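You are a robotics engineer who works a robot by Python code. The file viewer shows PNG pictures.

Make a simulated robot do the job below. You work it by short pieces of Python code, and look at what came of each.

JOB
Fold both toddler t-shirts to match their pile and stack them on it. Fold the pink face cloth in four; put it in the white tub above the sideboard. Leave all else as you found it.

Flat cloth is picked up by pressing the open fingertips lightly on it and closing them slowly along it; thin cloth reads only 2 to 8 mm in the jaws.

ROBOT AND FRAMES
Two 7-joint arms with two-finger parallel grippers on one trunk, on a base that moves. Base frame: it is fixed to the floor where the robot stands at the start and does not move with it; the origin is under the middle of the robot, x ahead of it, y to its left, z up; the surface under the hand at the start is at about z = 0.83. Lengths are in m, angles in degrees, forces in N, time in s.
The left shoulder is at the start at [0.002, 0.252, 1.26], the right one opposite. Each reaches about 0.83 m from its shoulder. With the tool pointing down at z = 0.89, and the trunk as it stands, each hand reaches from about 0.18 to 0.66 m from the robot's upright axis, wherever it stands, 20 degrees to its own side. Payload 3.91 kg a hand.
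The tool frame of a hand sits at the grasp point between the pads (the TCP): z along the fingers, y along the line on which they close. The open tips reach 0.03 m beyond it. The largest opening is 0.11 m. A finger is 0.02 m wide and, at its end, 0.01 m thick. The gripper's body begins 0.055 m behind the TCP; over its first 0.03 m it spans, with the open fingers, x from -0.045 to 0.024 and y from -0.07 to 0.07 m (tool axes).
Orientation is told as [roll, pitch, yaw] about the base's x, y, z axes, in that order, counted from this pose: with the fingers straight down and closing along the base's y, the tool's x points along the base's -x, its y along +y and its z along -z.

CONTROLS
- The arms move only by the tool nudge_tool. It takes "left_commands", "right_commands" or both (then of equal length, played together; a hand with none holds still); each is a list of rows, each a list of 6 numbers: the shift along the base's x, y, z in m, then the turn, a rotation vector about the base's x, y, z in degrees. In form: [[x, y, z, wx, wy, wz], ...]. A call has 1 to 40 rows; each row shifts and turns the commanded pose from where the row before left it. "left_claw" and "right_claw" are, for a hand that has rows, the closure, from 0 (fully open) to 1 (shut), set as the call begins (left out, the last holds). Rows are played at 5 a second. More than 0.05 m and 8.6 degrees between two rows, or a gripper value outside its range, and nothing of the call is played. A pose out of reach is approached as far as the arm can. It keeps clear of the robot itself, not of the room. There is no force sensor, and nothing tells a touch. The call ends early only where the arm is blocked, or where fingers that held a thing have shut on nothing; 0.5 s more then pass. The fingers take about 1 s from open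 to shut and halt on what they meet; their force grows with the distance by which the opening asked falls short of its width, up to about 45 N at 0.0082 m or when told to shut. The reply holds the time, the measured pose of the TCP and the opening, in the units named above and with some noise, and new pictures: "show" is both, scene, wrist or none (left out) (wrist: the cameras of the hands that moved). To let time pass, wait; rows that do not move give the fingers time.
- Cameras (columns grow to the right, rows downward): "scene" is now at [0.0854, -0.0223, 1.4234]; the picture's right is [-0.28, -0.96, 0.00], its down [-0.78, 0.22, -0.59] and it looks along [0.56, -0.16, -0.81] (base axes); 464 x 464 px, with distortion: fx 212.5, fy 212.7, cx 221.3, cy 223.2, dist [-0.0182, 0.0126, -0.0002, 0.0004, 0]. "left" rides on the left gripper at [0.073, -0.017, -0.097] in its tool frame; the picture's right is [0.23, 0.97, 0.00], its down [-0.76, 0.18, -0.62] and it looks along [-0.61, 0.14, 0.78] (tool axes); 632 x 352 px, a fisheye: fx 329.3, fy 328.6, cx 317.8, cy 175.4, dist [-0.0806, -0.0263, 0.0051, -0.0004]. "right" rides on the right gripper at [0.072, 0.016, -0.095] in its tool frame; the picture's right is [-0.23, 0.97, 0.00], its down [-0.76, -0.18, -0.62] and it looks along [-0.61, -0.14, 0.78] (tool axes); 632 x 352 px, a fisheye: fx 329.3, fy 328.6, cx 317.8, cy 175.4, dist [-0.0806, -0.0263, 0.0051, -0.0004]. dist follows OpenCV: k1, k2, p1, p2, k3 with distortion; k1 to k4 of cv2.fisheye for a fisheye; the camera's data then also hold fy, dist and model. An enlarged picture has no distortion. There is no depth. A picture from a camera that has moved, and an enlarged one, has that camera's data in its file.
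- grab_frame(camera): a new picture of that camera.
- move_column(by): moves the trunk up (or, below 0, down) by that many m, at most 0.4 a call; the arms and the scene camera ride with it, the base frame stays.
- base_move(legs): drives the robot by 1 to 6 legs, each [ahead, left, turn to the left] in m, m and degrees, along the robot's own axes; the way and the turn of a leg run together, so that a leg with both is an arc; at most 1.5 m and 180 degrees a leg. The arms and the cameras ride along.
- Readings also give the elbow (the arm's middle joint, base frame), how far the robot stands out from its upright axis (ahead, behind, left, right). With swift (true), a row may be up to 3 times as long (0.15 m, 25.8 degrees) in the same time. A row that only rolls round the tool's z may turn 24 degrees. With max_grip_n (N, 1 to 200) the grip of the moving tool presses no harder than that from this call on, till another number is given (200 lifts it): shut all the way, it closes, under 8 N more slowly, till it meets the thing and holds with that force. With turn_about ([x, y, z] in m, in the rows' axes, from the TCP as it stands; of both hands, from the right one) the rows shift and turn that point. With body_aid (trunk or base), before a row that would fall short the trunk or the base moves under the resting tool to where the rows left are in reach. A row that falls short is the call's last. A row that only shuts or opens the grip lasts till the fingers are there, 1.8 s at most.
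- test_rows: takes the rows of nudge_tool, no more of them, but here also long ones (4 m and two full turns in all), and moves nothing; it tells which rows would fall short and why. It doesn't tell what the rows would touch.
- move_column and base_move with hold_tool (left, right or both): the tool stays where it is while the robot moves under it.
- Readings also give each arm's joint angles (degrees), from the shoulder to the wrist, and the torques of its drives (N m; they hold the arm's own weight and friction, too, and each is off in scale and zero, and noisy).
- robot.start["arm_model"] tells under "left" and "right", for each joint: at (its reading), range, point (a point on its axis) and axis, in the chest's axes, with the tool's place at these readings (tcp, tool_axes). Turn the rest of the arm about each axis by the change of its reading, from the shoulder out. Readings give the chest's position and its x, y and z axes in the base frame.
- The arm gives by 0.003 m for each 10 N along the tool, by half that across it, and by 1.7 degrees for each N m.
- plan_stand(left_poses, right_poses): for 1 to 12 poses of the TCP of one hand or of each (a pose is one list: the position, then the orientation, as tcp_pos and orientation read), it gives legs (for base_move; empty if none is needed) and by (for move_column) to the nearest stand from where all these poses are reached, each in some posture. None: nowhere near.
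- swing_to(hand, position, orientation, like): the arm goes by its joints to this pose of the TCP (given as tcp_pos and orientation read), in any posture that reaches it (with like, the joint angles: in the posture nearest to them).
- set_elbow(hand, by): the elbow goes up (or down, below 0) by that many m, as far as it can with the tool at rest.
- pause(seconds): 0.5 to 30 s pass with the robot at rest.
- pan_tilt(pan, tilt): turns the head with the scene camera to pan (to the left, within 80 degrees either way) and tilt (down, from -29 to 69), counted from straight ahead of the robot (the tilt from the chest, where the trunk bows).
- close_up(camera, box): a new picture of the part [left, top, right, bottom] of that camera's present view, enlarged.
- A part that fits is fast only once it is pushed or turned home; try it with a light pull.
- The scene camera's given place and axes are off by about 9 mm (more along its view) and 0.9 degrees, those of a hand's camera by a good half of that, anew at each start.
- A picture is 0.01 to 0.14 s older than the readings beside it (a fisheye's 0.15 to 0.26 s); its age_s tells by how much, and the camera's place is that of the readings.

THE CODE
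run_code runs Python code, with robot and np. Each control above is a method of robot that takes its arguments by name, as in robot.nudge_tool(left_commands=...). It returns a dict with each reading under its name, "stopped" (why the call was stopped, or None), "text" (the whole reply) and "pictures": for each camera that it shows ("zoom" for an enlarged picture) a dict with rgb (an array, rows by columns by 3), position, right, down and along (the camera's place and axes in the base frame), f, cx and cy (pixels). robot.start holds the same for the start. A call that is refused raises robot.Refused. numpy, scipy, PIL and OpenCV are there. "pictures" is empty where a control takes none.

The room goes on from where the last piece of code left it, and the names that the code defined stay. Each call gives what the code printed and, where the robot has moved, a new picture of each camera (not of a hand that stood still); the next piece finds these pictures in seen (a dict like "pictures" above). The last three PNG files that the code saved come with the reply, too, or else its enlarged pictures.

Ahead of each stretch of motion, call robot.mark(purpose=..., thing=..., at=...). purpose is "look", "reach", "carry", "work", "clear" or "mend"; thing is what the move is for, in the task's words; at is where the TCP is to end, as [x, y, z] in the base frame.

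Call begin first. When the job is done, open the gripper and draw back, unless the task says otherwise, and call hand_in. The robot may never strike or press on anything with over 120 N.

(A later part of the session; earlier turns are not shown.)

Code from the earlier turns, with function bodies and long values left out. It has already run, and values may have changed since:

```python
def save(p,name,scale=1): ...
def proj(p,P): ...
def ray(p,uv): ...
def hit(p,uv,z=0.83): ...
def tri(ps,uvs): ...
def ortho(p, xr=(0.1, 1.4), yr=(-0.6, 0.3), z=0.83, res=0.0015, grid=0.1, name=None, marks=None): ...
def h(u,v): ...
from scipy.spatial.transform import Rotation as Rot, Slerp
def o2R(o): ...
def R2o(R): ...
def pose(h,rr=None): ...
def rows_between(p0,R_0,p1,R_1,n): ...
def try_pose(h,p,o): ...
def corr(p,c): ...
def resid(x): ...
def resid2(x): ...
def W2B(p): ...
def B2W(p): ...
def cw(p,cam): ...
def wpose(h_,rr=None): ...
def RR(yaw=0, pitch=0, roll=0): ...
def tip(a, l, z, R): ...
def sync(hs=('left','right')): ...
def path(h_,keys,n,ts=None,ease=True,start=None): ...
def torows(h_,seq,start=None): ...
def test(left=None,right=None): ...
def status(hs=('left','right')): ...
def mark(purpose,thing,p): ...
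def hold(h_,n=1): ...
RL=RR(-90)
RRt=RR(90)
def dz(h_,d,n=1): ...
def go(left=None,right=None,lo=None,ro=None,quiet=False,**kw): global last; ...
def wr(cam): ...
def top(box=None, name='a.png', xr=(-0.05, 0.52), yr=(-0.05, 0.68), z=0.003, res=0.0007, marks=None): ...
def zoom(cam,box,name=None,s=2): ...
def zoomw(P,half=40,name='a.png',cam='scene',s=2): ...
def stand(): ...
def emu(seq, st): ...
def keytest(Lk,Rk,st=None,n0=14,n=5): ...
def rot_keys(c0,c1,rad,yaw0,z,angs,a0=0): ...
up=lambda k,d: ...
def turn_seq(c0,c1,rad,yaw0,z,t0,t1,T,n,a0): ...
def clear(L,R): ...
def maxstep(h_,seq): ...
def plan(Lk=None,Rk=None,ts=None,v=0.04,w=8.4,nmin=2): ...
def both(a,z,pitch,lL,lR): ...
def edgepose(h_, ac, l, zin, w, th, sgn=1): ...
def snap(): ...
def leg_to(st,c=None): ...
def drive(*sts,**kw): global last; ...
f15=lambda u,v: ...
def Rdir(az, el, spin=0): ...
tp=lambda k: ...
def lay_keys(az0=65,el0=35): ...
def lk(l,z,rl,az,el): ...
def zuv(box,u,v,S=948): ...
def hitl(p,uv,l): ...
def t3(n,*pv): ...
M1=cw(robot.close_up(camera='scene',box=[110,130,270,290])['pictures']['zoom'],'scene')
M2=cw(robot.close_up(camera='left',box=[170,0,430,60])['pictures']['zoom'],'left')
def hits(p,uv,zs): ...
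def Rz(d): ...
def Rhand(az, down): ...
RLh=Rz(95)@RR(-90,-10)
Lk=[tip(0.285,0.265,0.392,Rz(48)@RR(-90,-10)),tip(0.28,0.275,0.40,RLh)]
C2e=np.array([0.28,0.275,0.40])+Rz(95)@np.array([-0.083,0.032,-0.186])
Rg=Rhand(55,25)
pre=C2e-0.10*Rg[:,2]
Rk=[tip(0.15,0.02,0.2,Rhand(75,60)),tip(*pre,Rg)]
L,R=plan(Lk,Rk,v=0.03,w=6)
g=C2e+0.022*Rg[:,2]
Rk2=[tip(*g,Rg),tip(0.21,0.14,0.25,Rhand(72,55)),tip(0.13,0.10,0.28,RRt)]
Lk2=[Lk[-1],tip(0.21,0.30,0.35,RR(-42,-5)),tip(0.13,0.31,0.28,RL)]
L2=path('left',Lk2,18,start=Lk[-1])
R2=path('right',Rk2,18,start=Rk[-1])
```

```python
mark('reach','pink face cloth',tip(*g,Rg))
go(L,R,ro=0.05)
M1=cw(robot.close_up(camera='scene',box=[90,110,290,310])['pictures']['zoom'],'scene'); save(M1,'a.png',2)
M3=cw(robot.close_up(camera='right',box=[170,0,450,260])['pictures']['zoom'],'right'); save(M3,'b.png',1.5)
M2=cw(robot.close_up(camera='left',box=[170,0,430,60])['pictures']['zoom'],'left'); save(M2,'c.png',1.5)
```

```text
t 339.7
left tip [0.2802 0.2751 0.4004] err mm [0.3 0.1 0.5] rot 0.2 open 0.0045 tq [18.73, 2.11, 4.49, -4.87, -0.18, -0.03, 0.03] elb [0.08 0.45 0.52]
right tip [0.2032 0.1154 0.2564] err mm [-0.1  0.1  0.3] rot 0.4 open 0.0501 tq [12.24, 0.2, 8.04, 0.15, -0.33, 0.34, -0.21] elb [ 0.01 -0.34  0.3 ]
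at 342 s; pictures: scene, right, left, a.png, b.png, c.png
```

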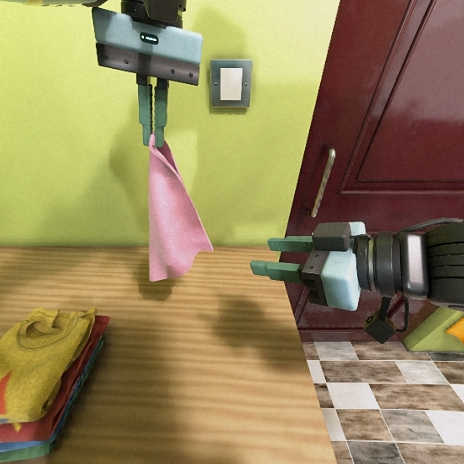

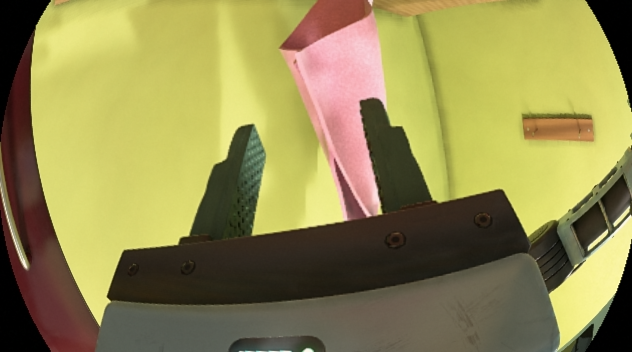

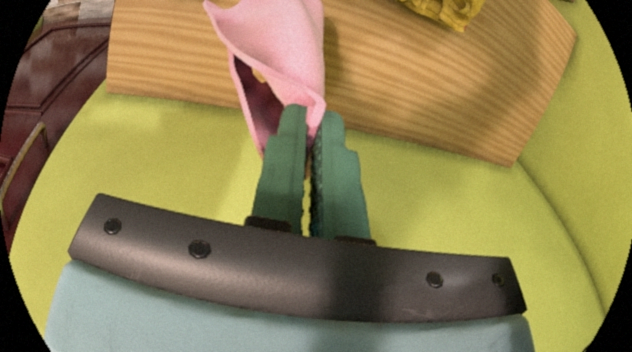

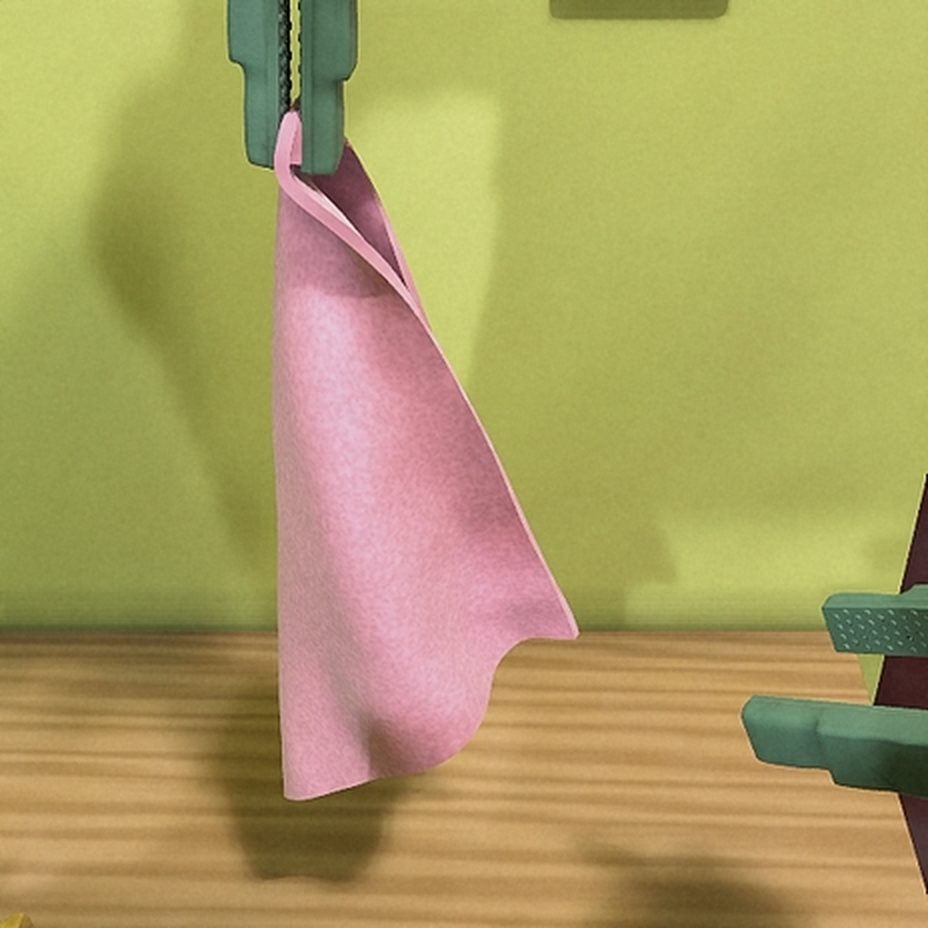

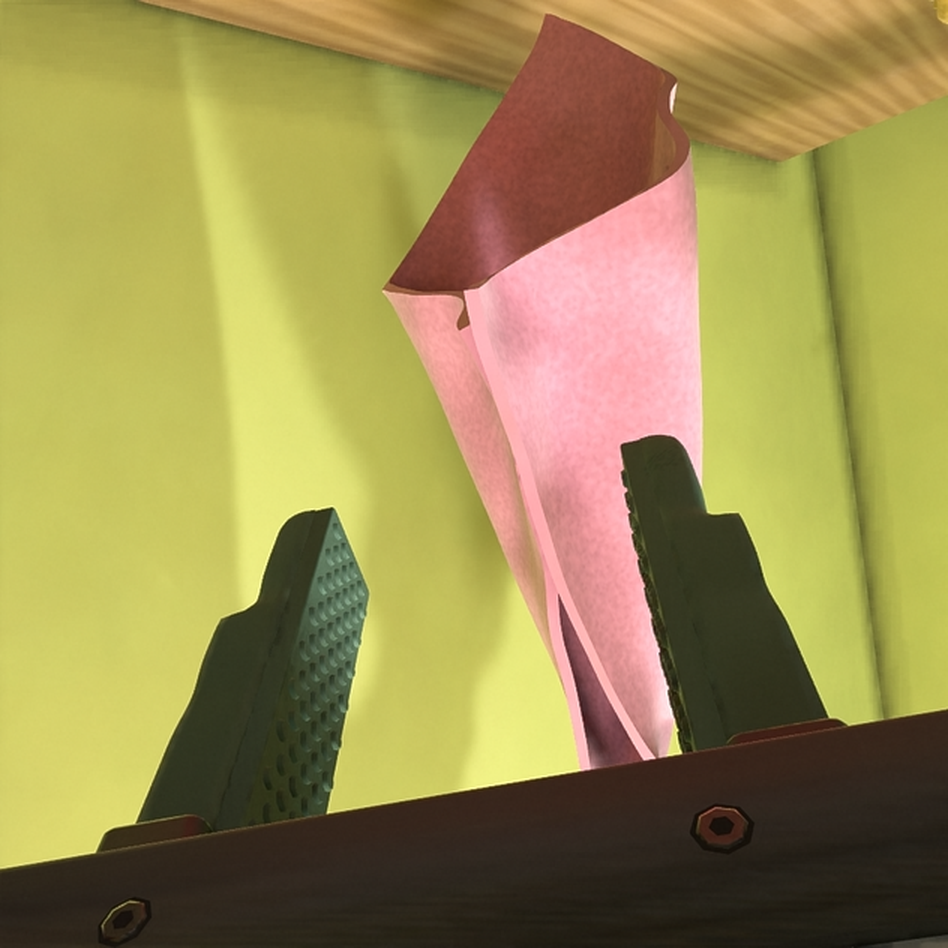

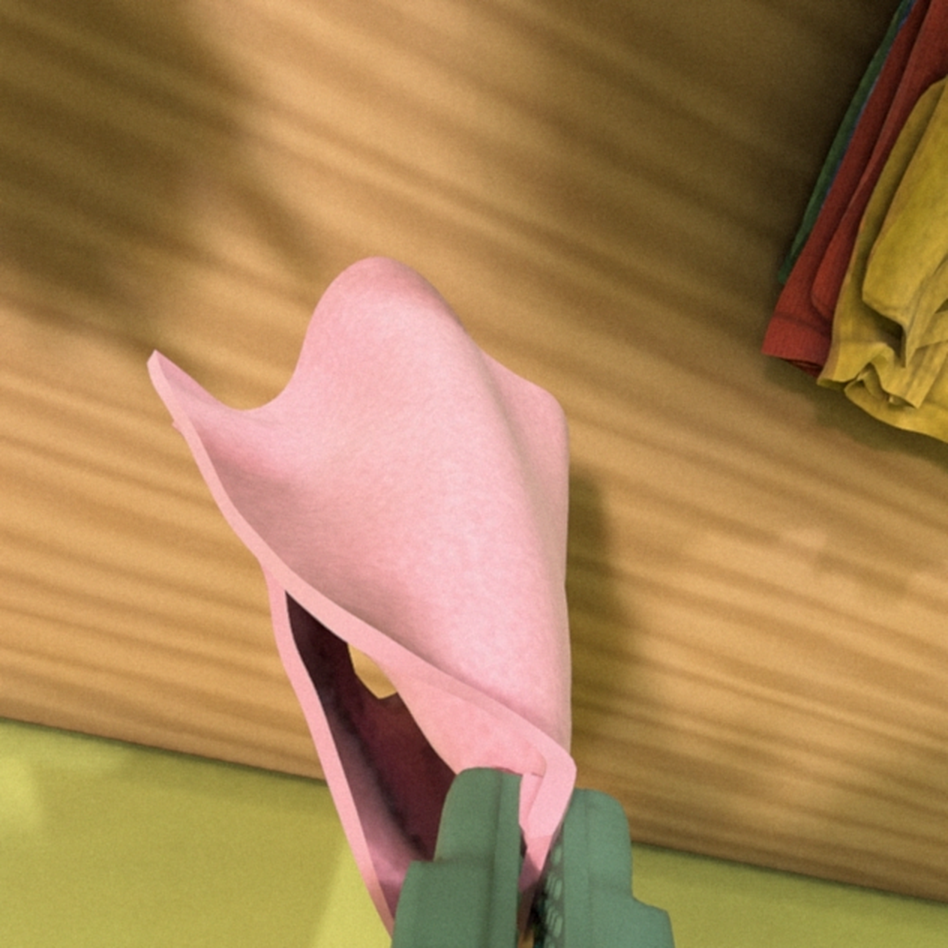

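```python
M1=cw(robot.close_up(camera='scene',box=[165,205,245,285])['pictures']['zoom'],'scene'); save(M1,'a.png',2)
M3=cw(robot.close_up(camera='right',box=[250,10,360,120])['pictures']['zoom'],'right'); save(M3,'b.png',1.5)
M2=cw(robot.close_up(camera='left',box=[170,0,290,60])['pictures']['zoom'],'left'); save(M2,'c.png',1.5)
```

```text
at 343 s; pictures: a.png, b.png, c.png
```

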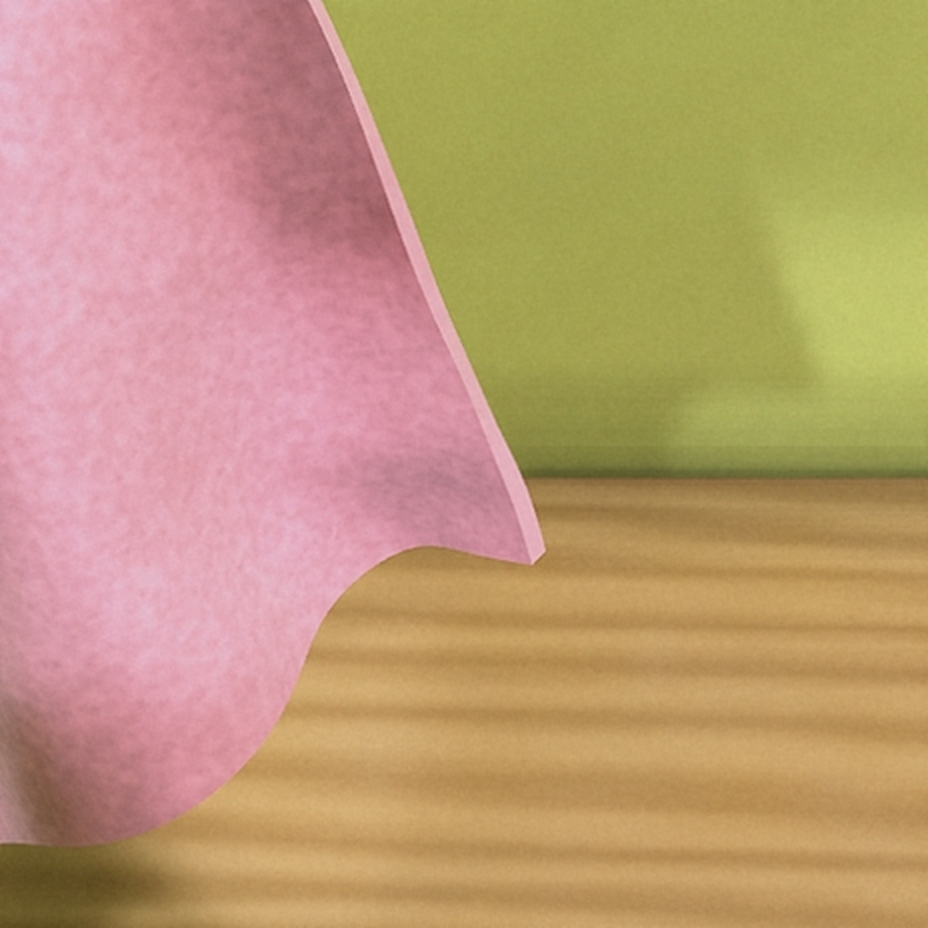

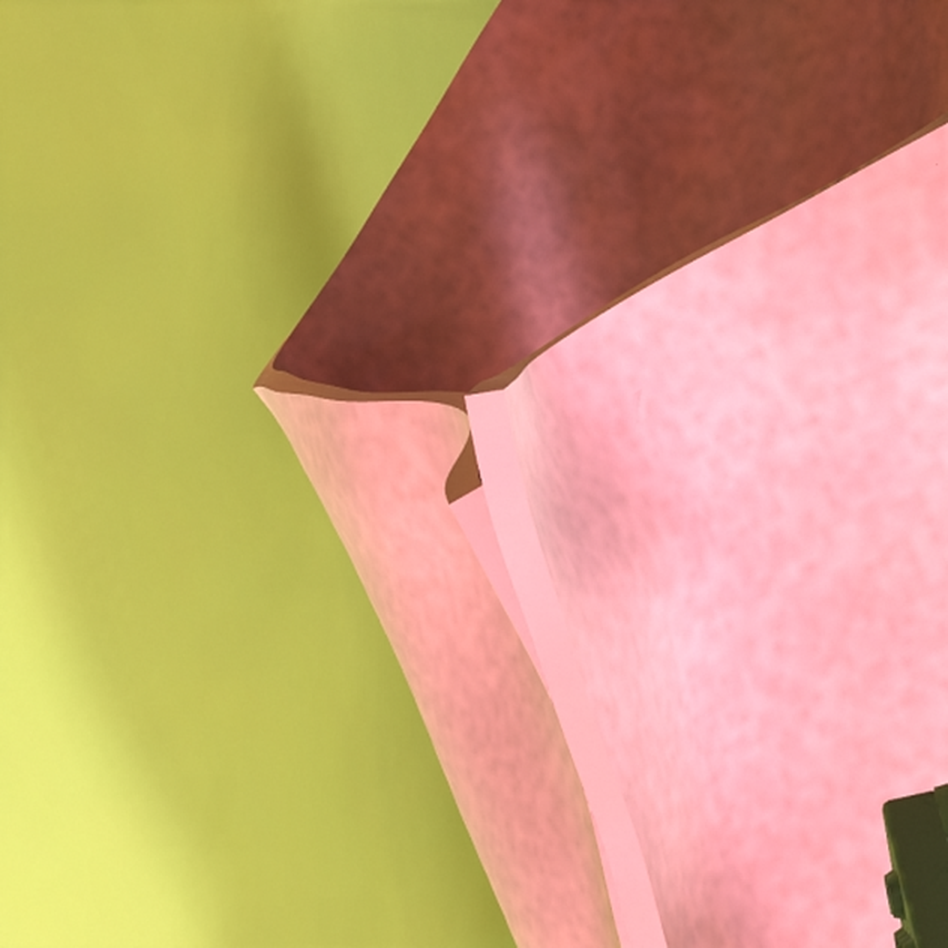

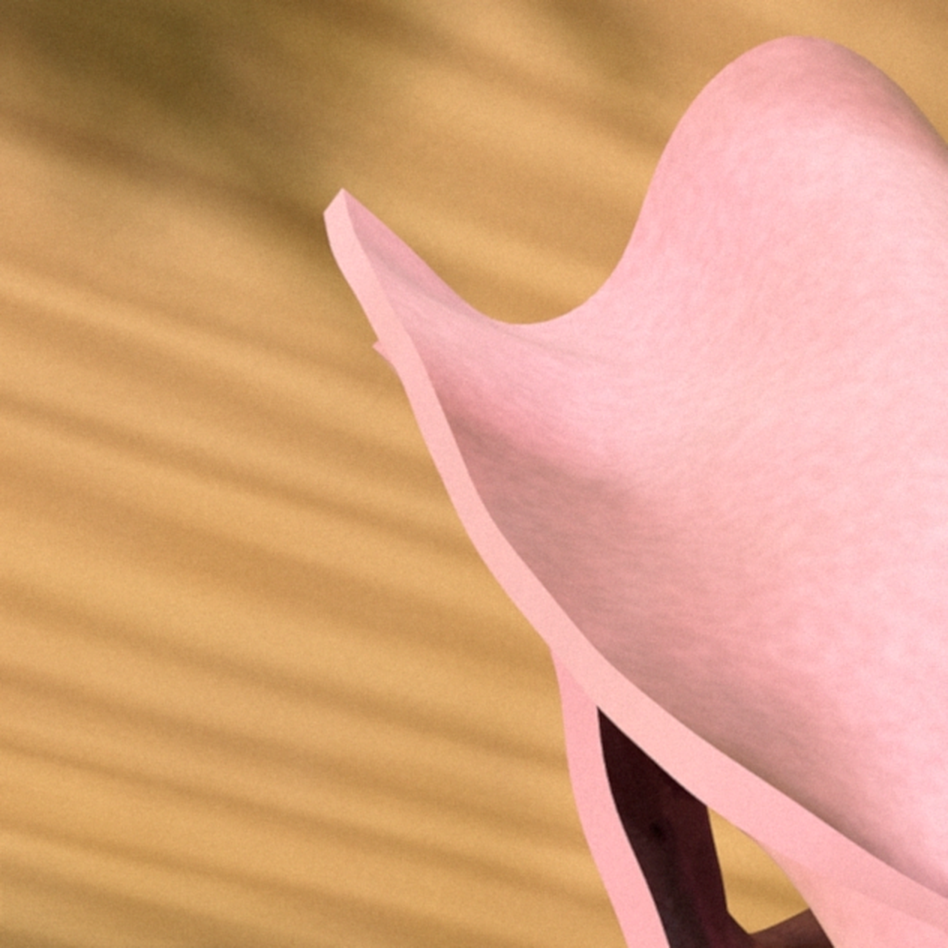

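```python
print('C4',tri([M1,M3,M2],[h(538,557),f15(487,392),f15(333,202)]))
print('C2',tri([M3,M2],[f15(455,500),f15(376,346)]))
M4=cw(robot.close_up(camera='right',box=[200,0,440,60])['pictures']['zoom'],'right'); save(M4,'a.png',1.5)
M5=cw(robot.close_up(camera='scene',box=[120,190,240,310])['pictures']['zoom'],'scene'); save(M5,'b.png',2)
```

```text
C4 (array([0.264 , 0.1969, 0.199 ]), [0.002, 0.0028, 0.0009])
C2 (array([0.2785, 0.2034, 0.2078]), [0.0018, 0.0018])
at 343 s; pictures: a.png, b.png
```

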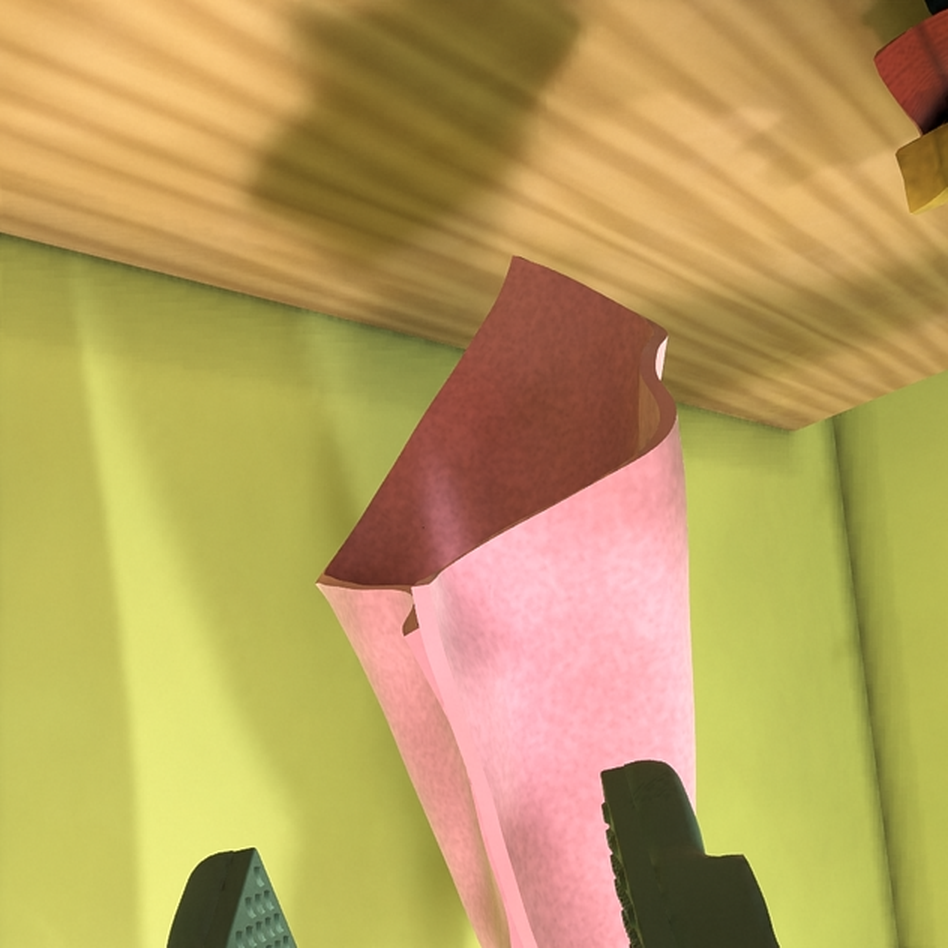

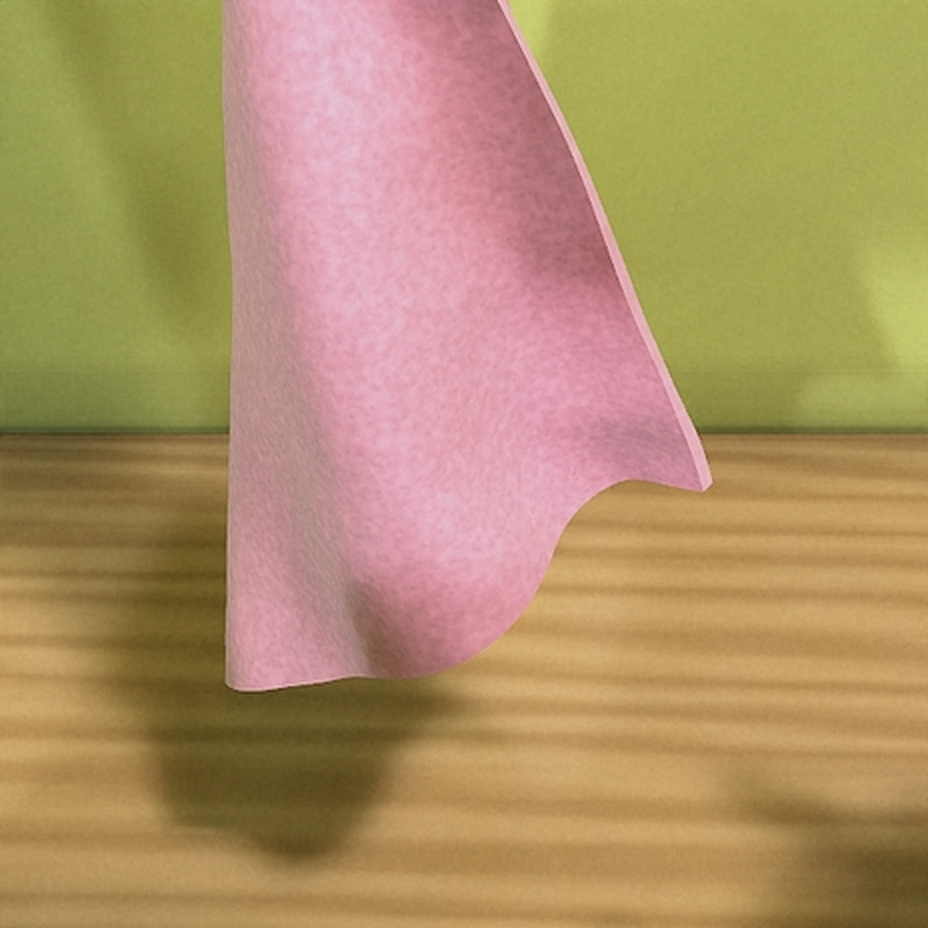

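```python
T=np.array([0.2802,0.2751,0.4004])
def onsphere(p,uv,r):
    o=np.array(p['position']); d=hit(p,uv,o[2]-0.1)[0]-o
    d=np.array(ray(p,uv)).reshape(-1)[-3:] if False else d
    d/=np.linalg.norm(d)
    ts=np.linspace(0.05,0.6,1101); P=o+ts[:,None]*d; e=np.linalg.norm(P-T,axis=1)-r
    i=np.where(np.diff(np.sign(e)))[0]
    return np.round(P[i],3), round(float(e.min()),3)
for r in (0.31,0.32,0.33): print('C3',r,onsphere(M4,f15(515,257),r))
print('left lobe',tri([M4,M5],[f15(667,332),h(230,686)]))
print('robot lobe',tri([M4,M5,],[f15(668,440),h(480,655)]))
o=np.array(M4['position']); print(o)
for z in (0.06,0.08,0.1): print(hit(M4,f15(515,257),z))
for z in (0.16,0.17,0.18,0.19): print('wall lobe',hit(M4,f15(317,583),z))
```

```text
C3 0.31 (array([[0.144, 0.073, 0.209],
       [0.301, 0.312, 0.093]]), -0.041)
C3 0.32 (array([[0.134, 0.058, 0.216],
       [0.311, 0.327, 0.086]]), -0.051)
C3 0.33 (array([[0.125, 0.044, 0.223],
       [0.32 , 0.34 , 0.08 ]]), -0.061)
left lobe (array([0.2625, 0.3332, 0.1247]), [0.0033, 0.0033])
robot lobe (array([0.2277, 0.2528, 0.1765]), [0.0011, 0.0011])
[ 0.0952 -0.0021  0.245 ]
[[0.3469 0.3811 0.06  ]]
[[0.3197 0.3396 0.08  ]]
[[0.2925 0.2982 0.1   ]]
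wall lobe [[0.4138 0.3052 0.16  ]]
wall lobe [[0.3763 0.269  0.17  ]]
wall lobe [[0.3388 0.2329 0.18  ]]
wall lobe [[0.3013 0.1967 0.19  ]]
at 343 s; pictures: none, as the robot has not moved
```

```python
def tiltto(az,deg):
    # rotation that makes down-pointing fingers point towards azimuth az by deg
    ax=np.array([np.sin(np.radians(az)),-np.cos(np.radians(az)),0.0])
    return Rot.from_rotvec(ax*np.radians(deg)).as_matrix()
print((tiltto(222,20)@RR(0))[:,2])
Lk=[tip(0.20,0.18,0.375,RLh),tip(0.115,0.08,0.335,RLh)]
Rk=[tip(0.19,-0.02,0.23,Rhand(70,55)),tip(0.26,-0.13,0.15,RRt)]
L,R=plan(Lk,Rk,v=0.024,w=6); print(len(L)); clear(L,R)
Lk2=[tip(0.135,0.098,0.305,RLh),tip(0.19,0.15,0.275,tiltto(222,5)@RLh),tip(0.255,0.215,0.205,tiltto(222,12)@RLh),tip(0.32,0.28,0.125,tiltto(222,20)@RLh),tip(0.375,0.335,0.06,tiltto(222,27)@RLh),tip(0.405,0.365,0.025,tiltto(222,30)@RLh)]
L2=path('left',Lk2,22,start=Lk[-1])
test(L,R); test((L+L2)[:40],None)
print(len(L+L2))
```

```text
[-0.2542 -0.2289 -0.9397]
16
min hand distance 0.279, nearest to wall a=0.330
max step [(np.float64(0.021), np.float64(0.0)), (np.float64(0.019), np.float64(5.9))] every row is in reach
max step [(np.float64(0.03), np.float64(1.9))] left hand would fall short: row 35, 36, 37, 38 (row 35: the arm is stretched; short by 0.007 m and 0.0 degrees; no clear posture reaches the last pose from here; it does with the base 0.1 m ahead and 0.0 to the left; it does with the tool turned by [-29.0, -6.0, 4.0] degrees about the base axes; with body_aid the robot looks for a place from which the rows are in reach)
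38
at 343 s; pictures: scene
```

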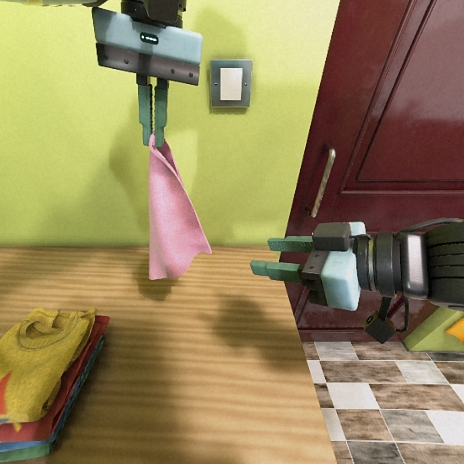

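```python
Lk2=[tip(0.135,0.098,0.305,RLh),tip(0.19,0.15,0.275,tiltto(275,5)@RLh),tip(0.255,0.215,0.205,tiltto(275,12)@RLh),tip(0.32,0.28,0.125,tiltto(275,20)@RLh),tip(0.372,0.332,0.06,tiltto(275,27)@RLh),tip(0.40,0.36,0.025,tiltto(275,30)@RLh)]
L2=path('left',Lk2,22,start=Lk[-1])
test((L+L2)[:40],None)
```

```text
max step [(np.float64(0.029), np.float64(1.9))] every row is in reach
at 343 s; pictures: scene
```

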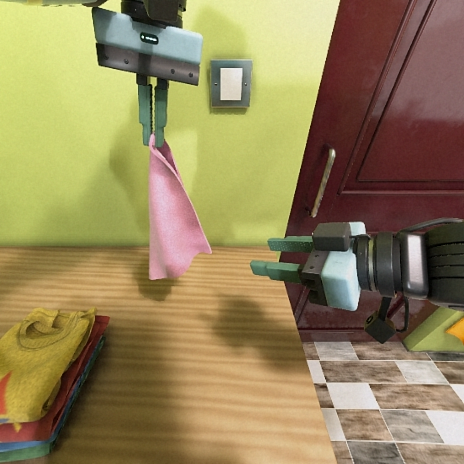

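```python
mark('work','pink face cloth',Lk2[-1])
go(L+L2[:8],R+[R[-1]]*8)
last=robot.pan_tilt(pan=0,tilt=48); sync()
print(np.round(L2[7][0],3))
M5=cw(robot.close_up(camera='scene',box=[130,120,370,360])['pictures']['zoom'],'scene'); save(M5,'a.png',2)
M2=cw(robot.close_up(camera='left',box=[120,0,430,60])['pictures']['zoom'],'left'); save(M2,'c.png',1.5)
```

```text
t 348.6
left tip [0.2202 0.1808 0.2459] err mm [-0.5  0.4  0.1] rot 0.1 open 0.0045 tq [18.5, 2.76, 6.49, -4.62, -0.15, 0.16, 0.02] elb [0.11 0.46 0.48]
right tip [ 0.2596 -0.13    0.1502] err mm [-0.4  0.1  0.2] rot 0.2 open 0.0501 tq [16.38, -1.79, 9.29, 0.61, -0.03, -0.45, -0.18] elb [ 0.03 -0.33  0.34]
[0.221 0.179 0.276]
at 351 s; pictures: scene, right, left, a.png, c.png
```

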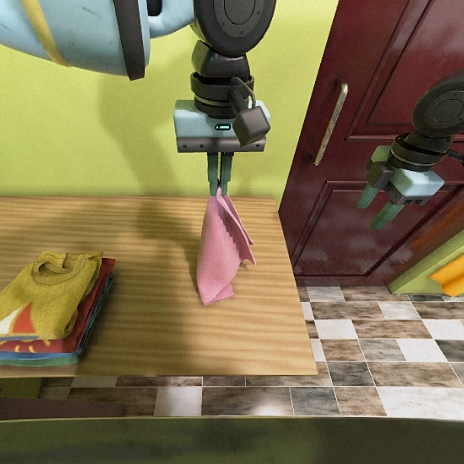

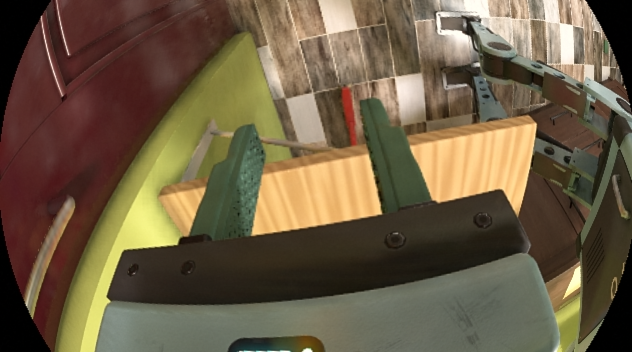

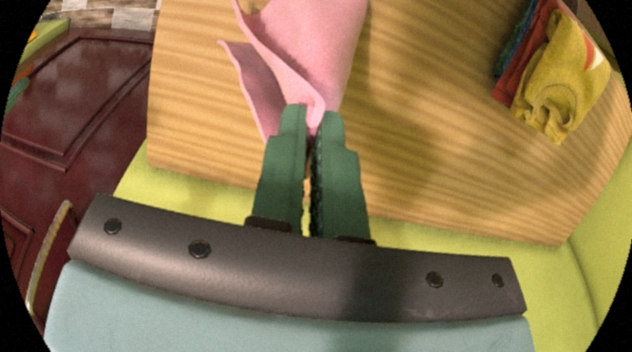

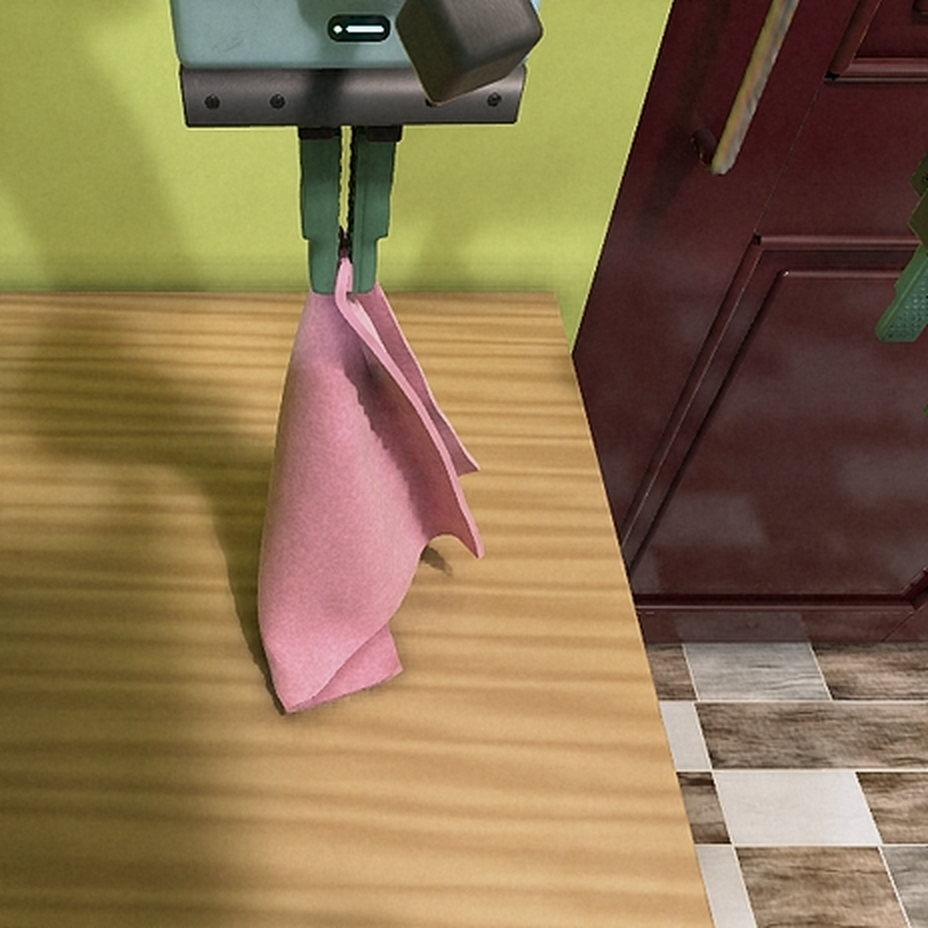

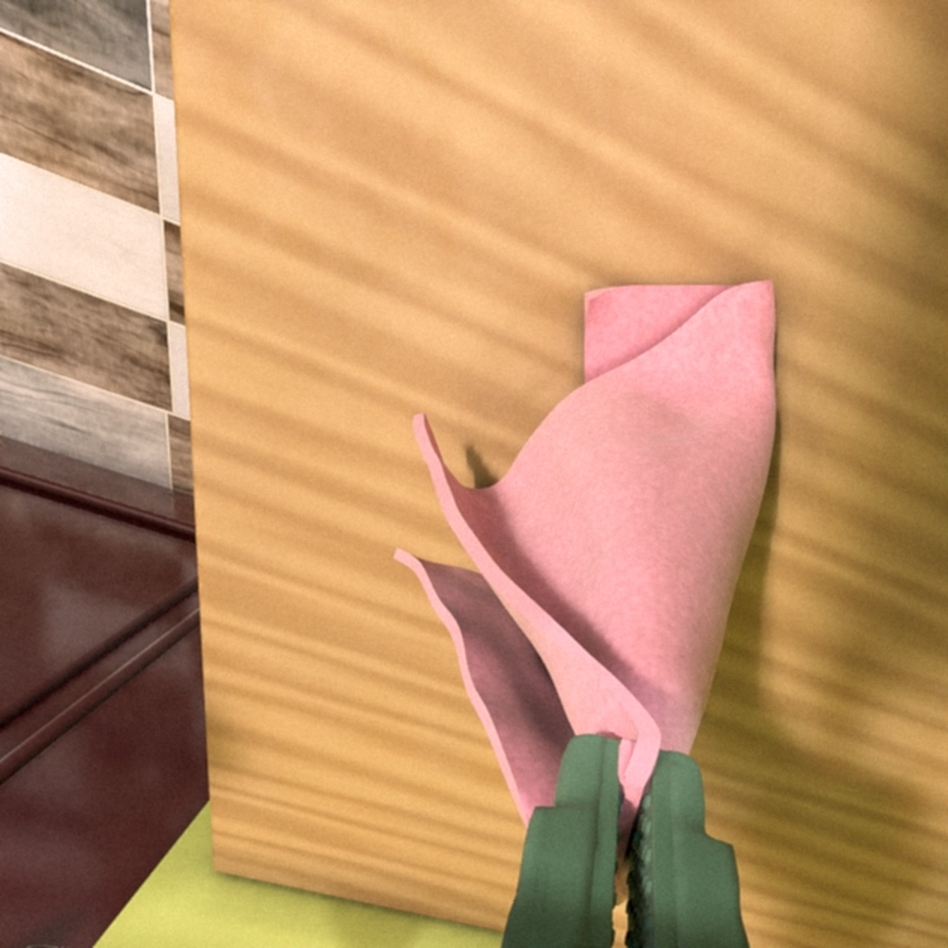

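```python
print('C2',tri([M5,M2],[h(478,468),f15(398,555)]))
print('C4',tri([M5,M2],[h(482,555),f15(420,416)]))
print('C3',tri([M5,M2],[h(401,670),f15(586,292)]))
print('lobe',tri([M5,M2],[h(286,713),f15(772,282)]))
print('edge start',tri([M5,M2],[h(380,283),f15(525,820)]))
M6=cw(robot.close_up(camera='scene',box=[205,185,285,275])['pictures']['zoom'],'scene'); save(M6,'a.png',2)
M7=cw(robot.close_up(camera='left',box=[200,10,330,150])['pictures']['zoom'],'left'); save(M7,'b.png',1.5)
```

```text
C2 (array([0.2438, 0.1034, 0.081 ]), [0.0003, 0.0003])
C4 (array([0.2027, 0.1009, 0.0501]), [0.001, 0.001])
C3 (array([0.1498, 0.1491, 0.0085]), [0.0011, 0.0011])
lobe (array([0.1246, 0.216 , 0.0083]), [0.0006, 0.0006])
edge start (array([0.2555, 0.1655, 0.2149]), [0.0003, 0.0003])
at 352 s; pictures: a.png, b.png
```

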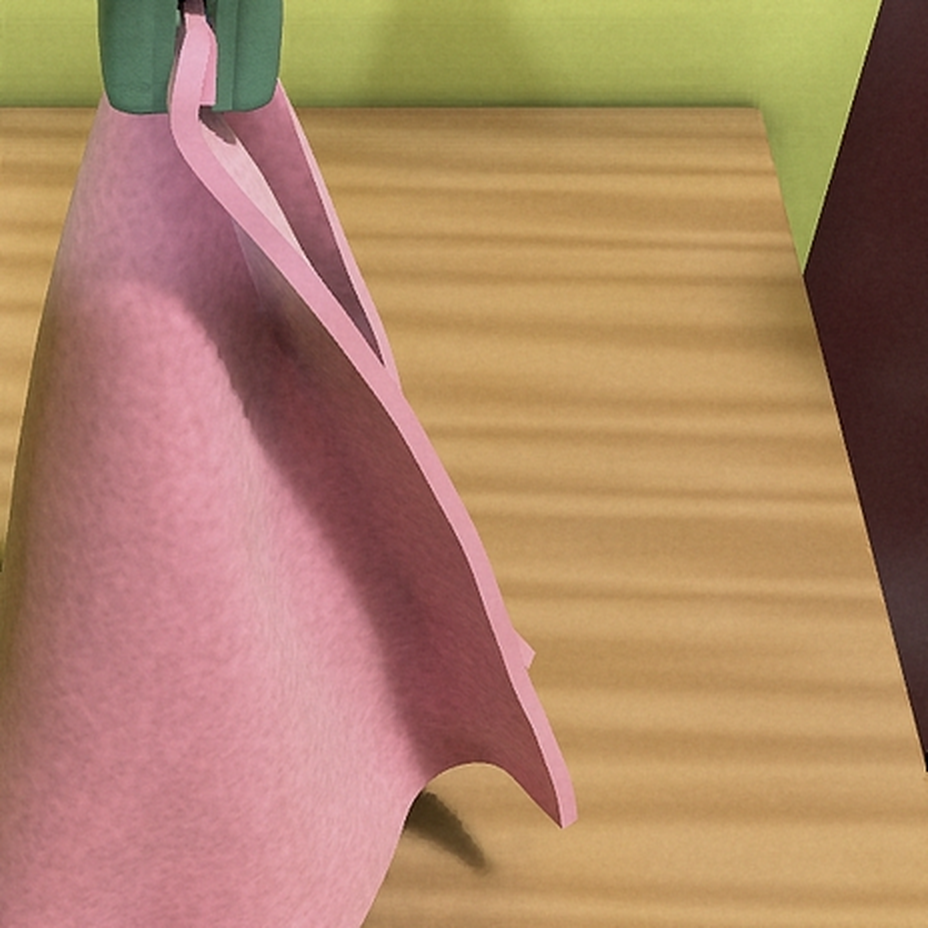

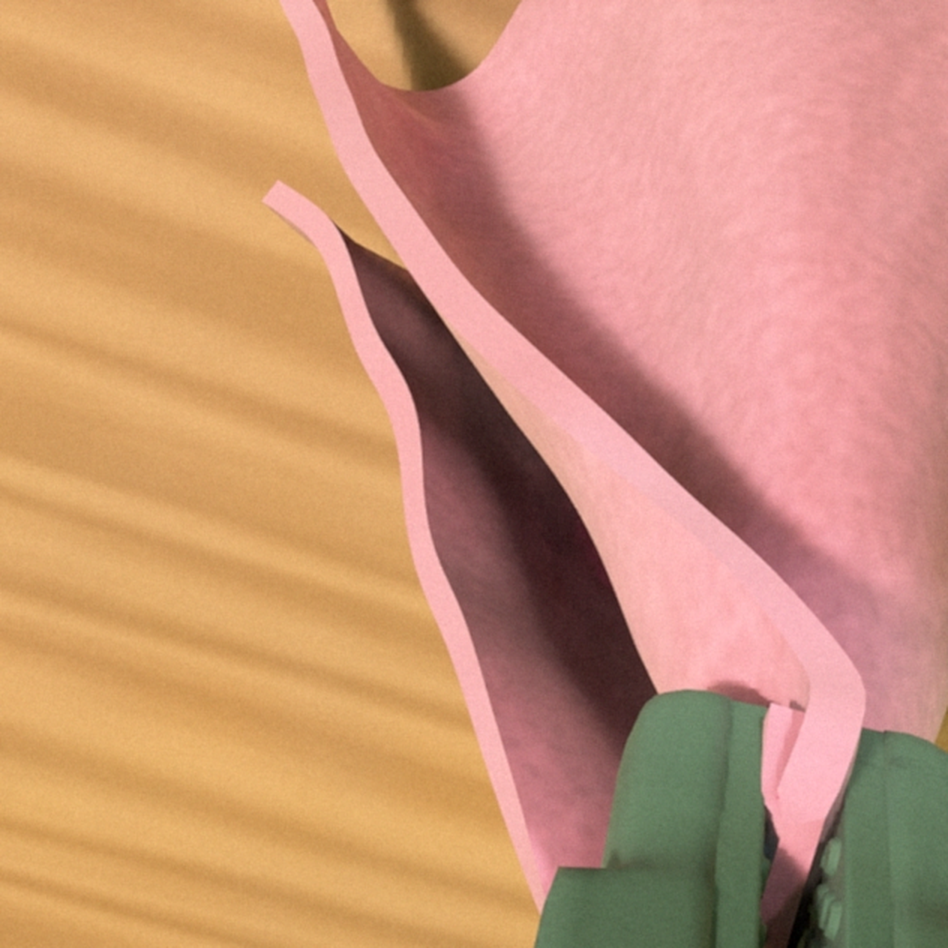

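```python
import time, cv2
ims=[]
for i in range(6):
    r=robot.close_up(camera='left',box=[190,0,330,140]); ims.append(cv2.resize(r['pictures']['zoom']['rgb'],(400,400))); print(r.get('time'))
    time.sleep(0.15)
from PIL import Image
Image.fromarray(np.vstack([np.hstack(ims[:3]),np.hstack(ims[3:])]).astype(np.uint8)).save('a.png')
```

```text
None
None
None
None
None
None
at 352 s; pictures: a.png
```

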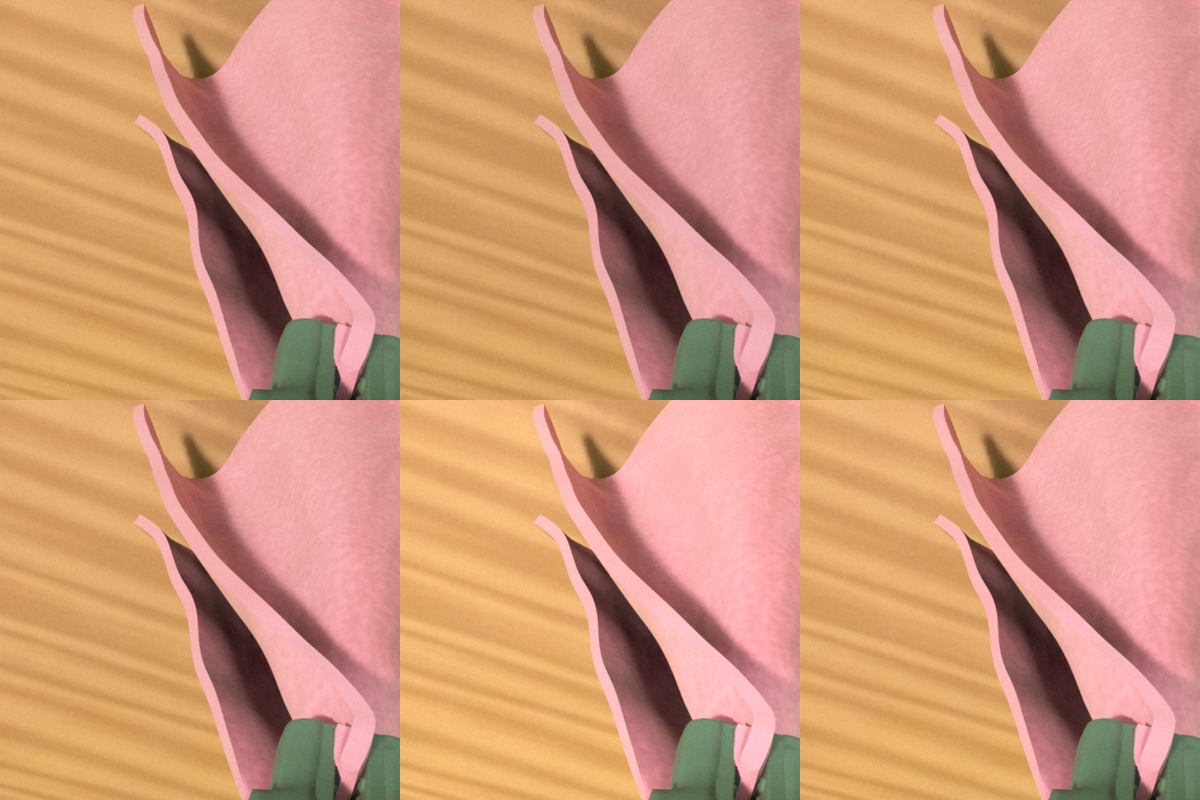

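```python
print('C2',tri([M6,M7],[h(531,659),f15(272,192)]))
M8=cw(robot.close_up(camera='left',box=[190,0,330,140])['pictures']['zoom'],'left'); save(M8,'a.png',1.5)
print('C4',tri([M6,M8],[h(569,824),(139*632/400,6*632/400)]))
def curve3(pA,uvA,pB,uvB):
    # for each point in A find the point of the polyline in B with the least ray gap
    B=np.array(uvB,float); t=np.linspace(0,len(B)-1,400); Bi=np.c_[np.interp(t,np.arange(len(B)),B[:,0]),np.interp(t,np.arange(len(B)),B[:,1])]
    for u in uvA:
        res=[tri([pA,pB],[u,tuple(b)]) for b in Bi]
        k=int(np.argmin([r[1][0] for r in res])); print('  ',np.round(res[k][0],3),res[k][1][0])
print('C4 edge')
curve3(M6,[h(525,690),h(475,550),h(395,405),h(300,280)],M8,[(x*632/400,y*632/400) for x,y in [(139,6),(150,50),(165,95),(195,145),(235,195),(290,242),(340,288)]])
print('C2 edge')
curve3(M6,[h(385,350),h(340,225),h(290,95)],M7,[f15(*p) for p in [(272,192),(330,245),(360,320),(405,410),(420,530),(470,680),(535,900)]])
```

```text
C2 (array([0.2411, 0.1052, 0.0532]), [0.0005, 0.0005])
C4 (array([0.2036, 0.099 , 0.0429]), [0.0006, 0.0006])
C4 edge
   [0.213 0.113 0.082] 0.0
   [0.213 0.128 0.131] 0.0
   [0.214 0.146 0.174] 0.0
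   [0.211 0.165 0.209] 0.0
C2 edge
   [0.252 0.145 0.147] 0.0
   [0.253 0.155 0.181] 0.0
   [0.259 0.166 0.209] 0.0
at 352 s; pictures: a.png
```

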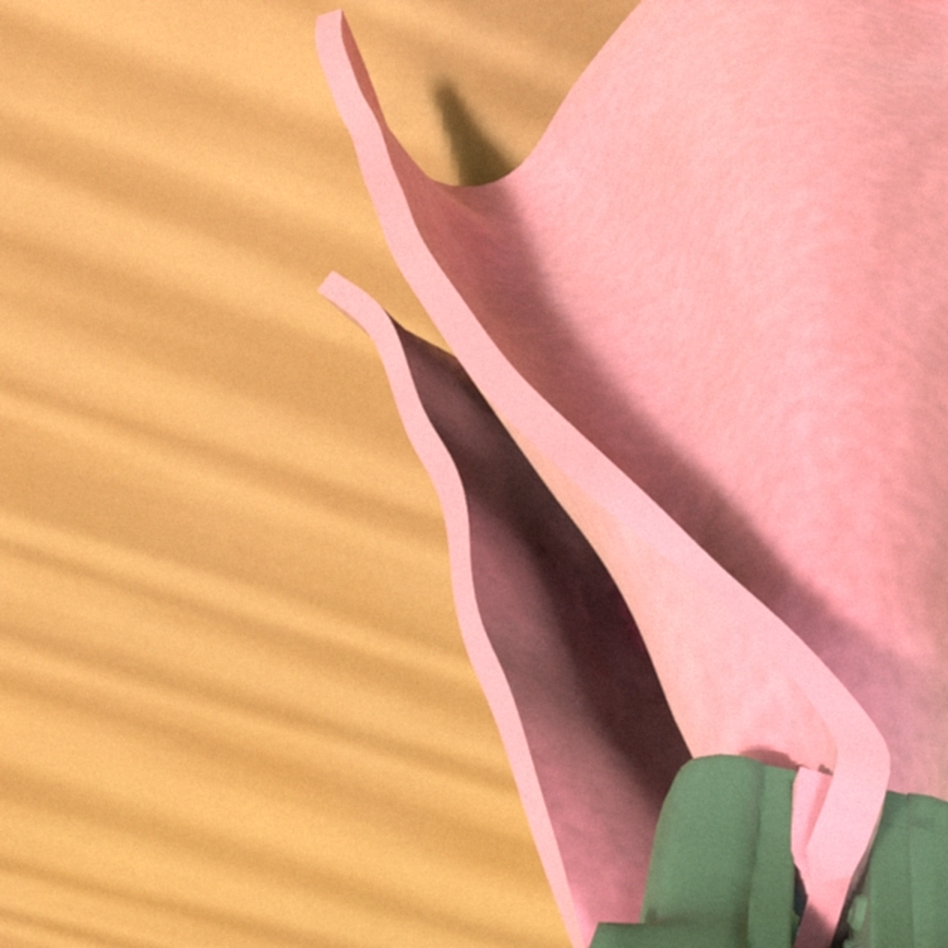

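```python
for (u,v),z in [((330,283),0.053),((400,325),0.047),((460,360),0.041)]: print(hit(M8,f15(u,v),z))
Rg=Rhand(78,33)
g=np.array([0.2485,0.130,0.056]); pre=g-0.055*Rg[:,2]
Rk=[tip(0.24,-0.02,0.125,Rhand(84,58)),tip(*pre,Rg)]
_,R=plan(None,Rk,v=0.028,w=7); print(len(R),pre)
R2=path('right',[tip(*g,Rg)],4,start=Rk[-1])
test(None,R+R2)
```

```text
[[0.2412 0.1051 0.053 ]]
[[0.2461 0.1168 0.047 ]]
[[0.2506 0.1275 0.041 ]]
11 [0.2389 0.0849 0.086 ]
max step [(np.float64(0.024), np.float64(6.9))] every row is in reach
at 352 s; pictures: scene
```

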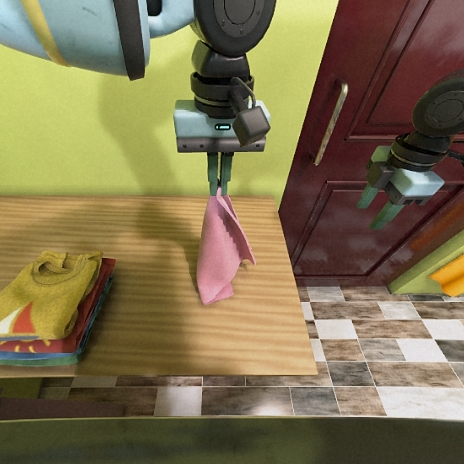

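```python
Rg=Rhand(72,33)
g=np.array([0.2495,0.129,0.056]); pre=g-0.052*Rg[:,2]
Rk=[tip(0.235,-0.02,0.125,Rhand(80,58)),tip(*pre,Rg)]
_,R=plan(None,Rk,v=0.028,w=7); test(None,R)
mark('reach','pink face cloth',tip(*g,Rg))
go(None,R,ro=0.028)
M3=cw(robot.close_up(camera='right',box=[200,0,420,220])['pictures']['zoom'],'right'); save(M3,'a.png',1.5)
M8=cw(robot.close_up(camera='left',box=[170,0,330,140])['pictures']['zoom'],'left'); save(M8,'b.png',1.5)
M6=cw(robot.close_up(camera='scene',box=[215,205,305,295])['pictures']['zoom'],'scene'); save(M6,'c.png',2)
```

```text
max step [(np.float64(0.022), np.float64(6.6))] every row is in reach
t 354.6
right tip [0.2368 0.088  0.0846] err mm [0.8 0.5 0.2] rot 0.2 open 0.0279 tq [14.66, 1.88, 9.29, 2.89, 0.14, 0.23, -0.07] elb [ 0.   -0.34  0.25]
at 355 s; pictures: scene, right, a.png, b.png, c.png
```

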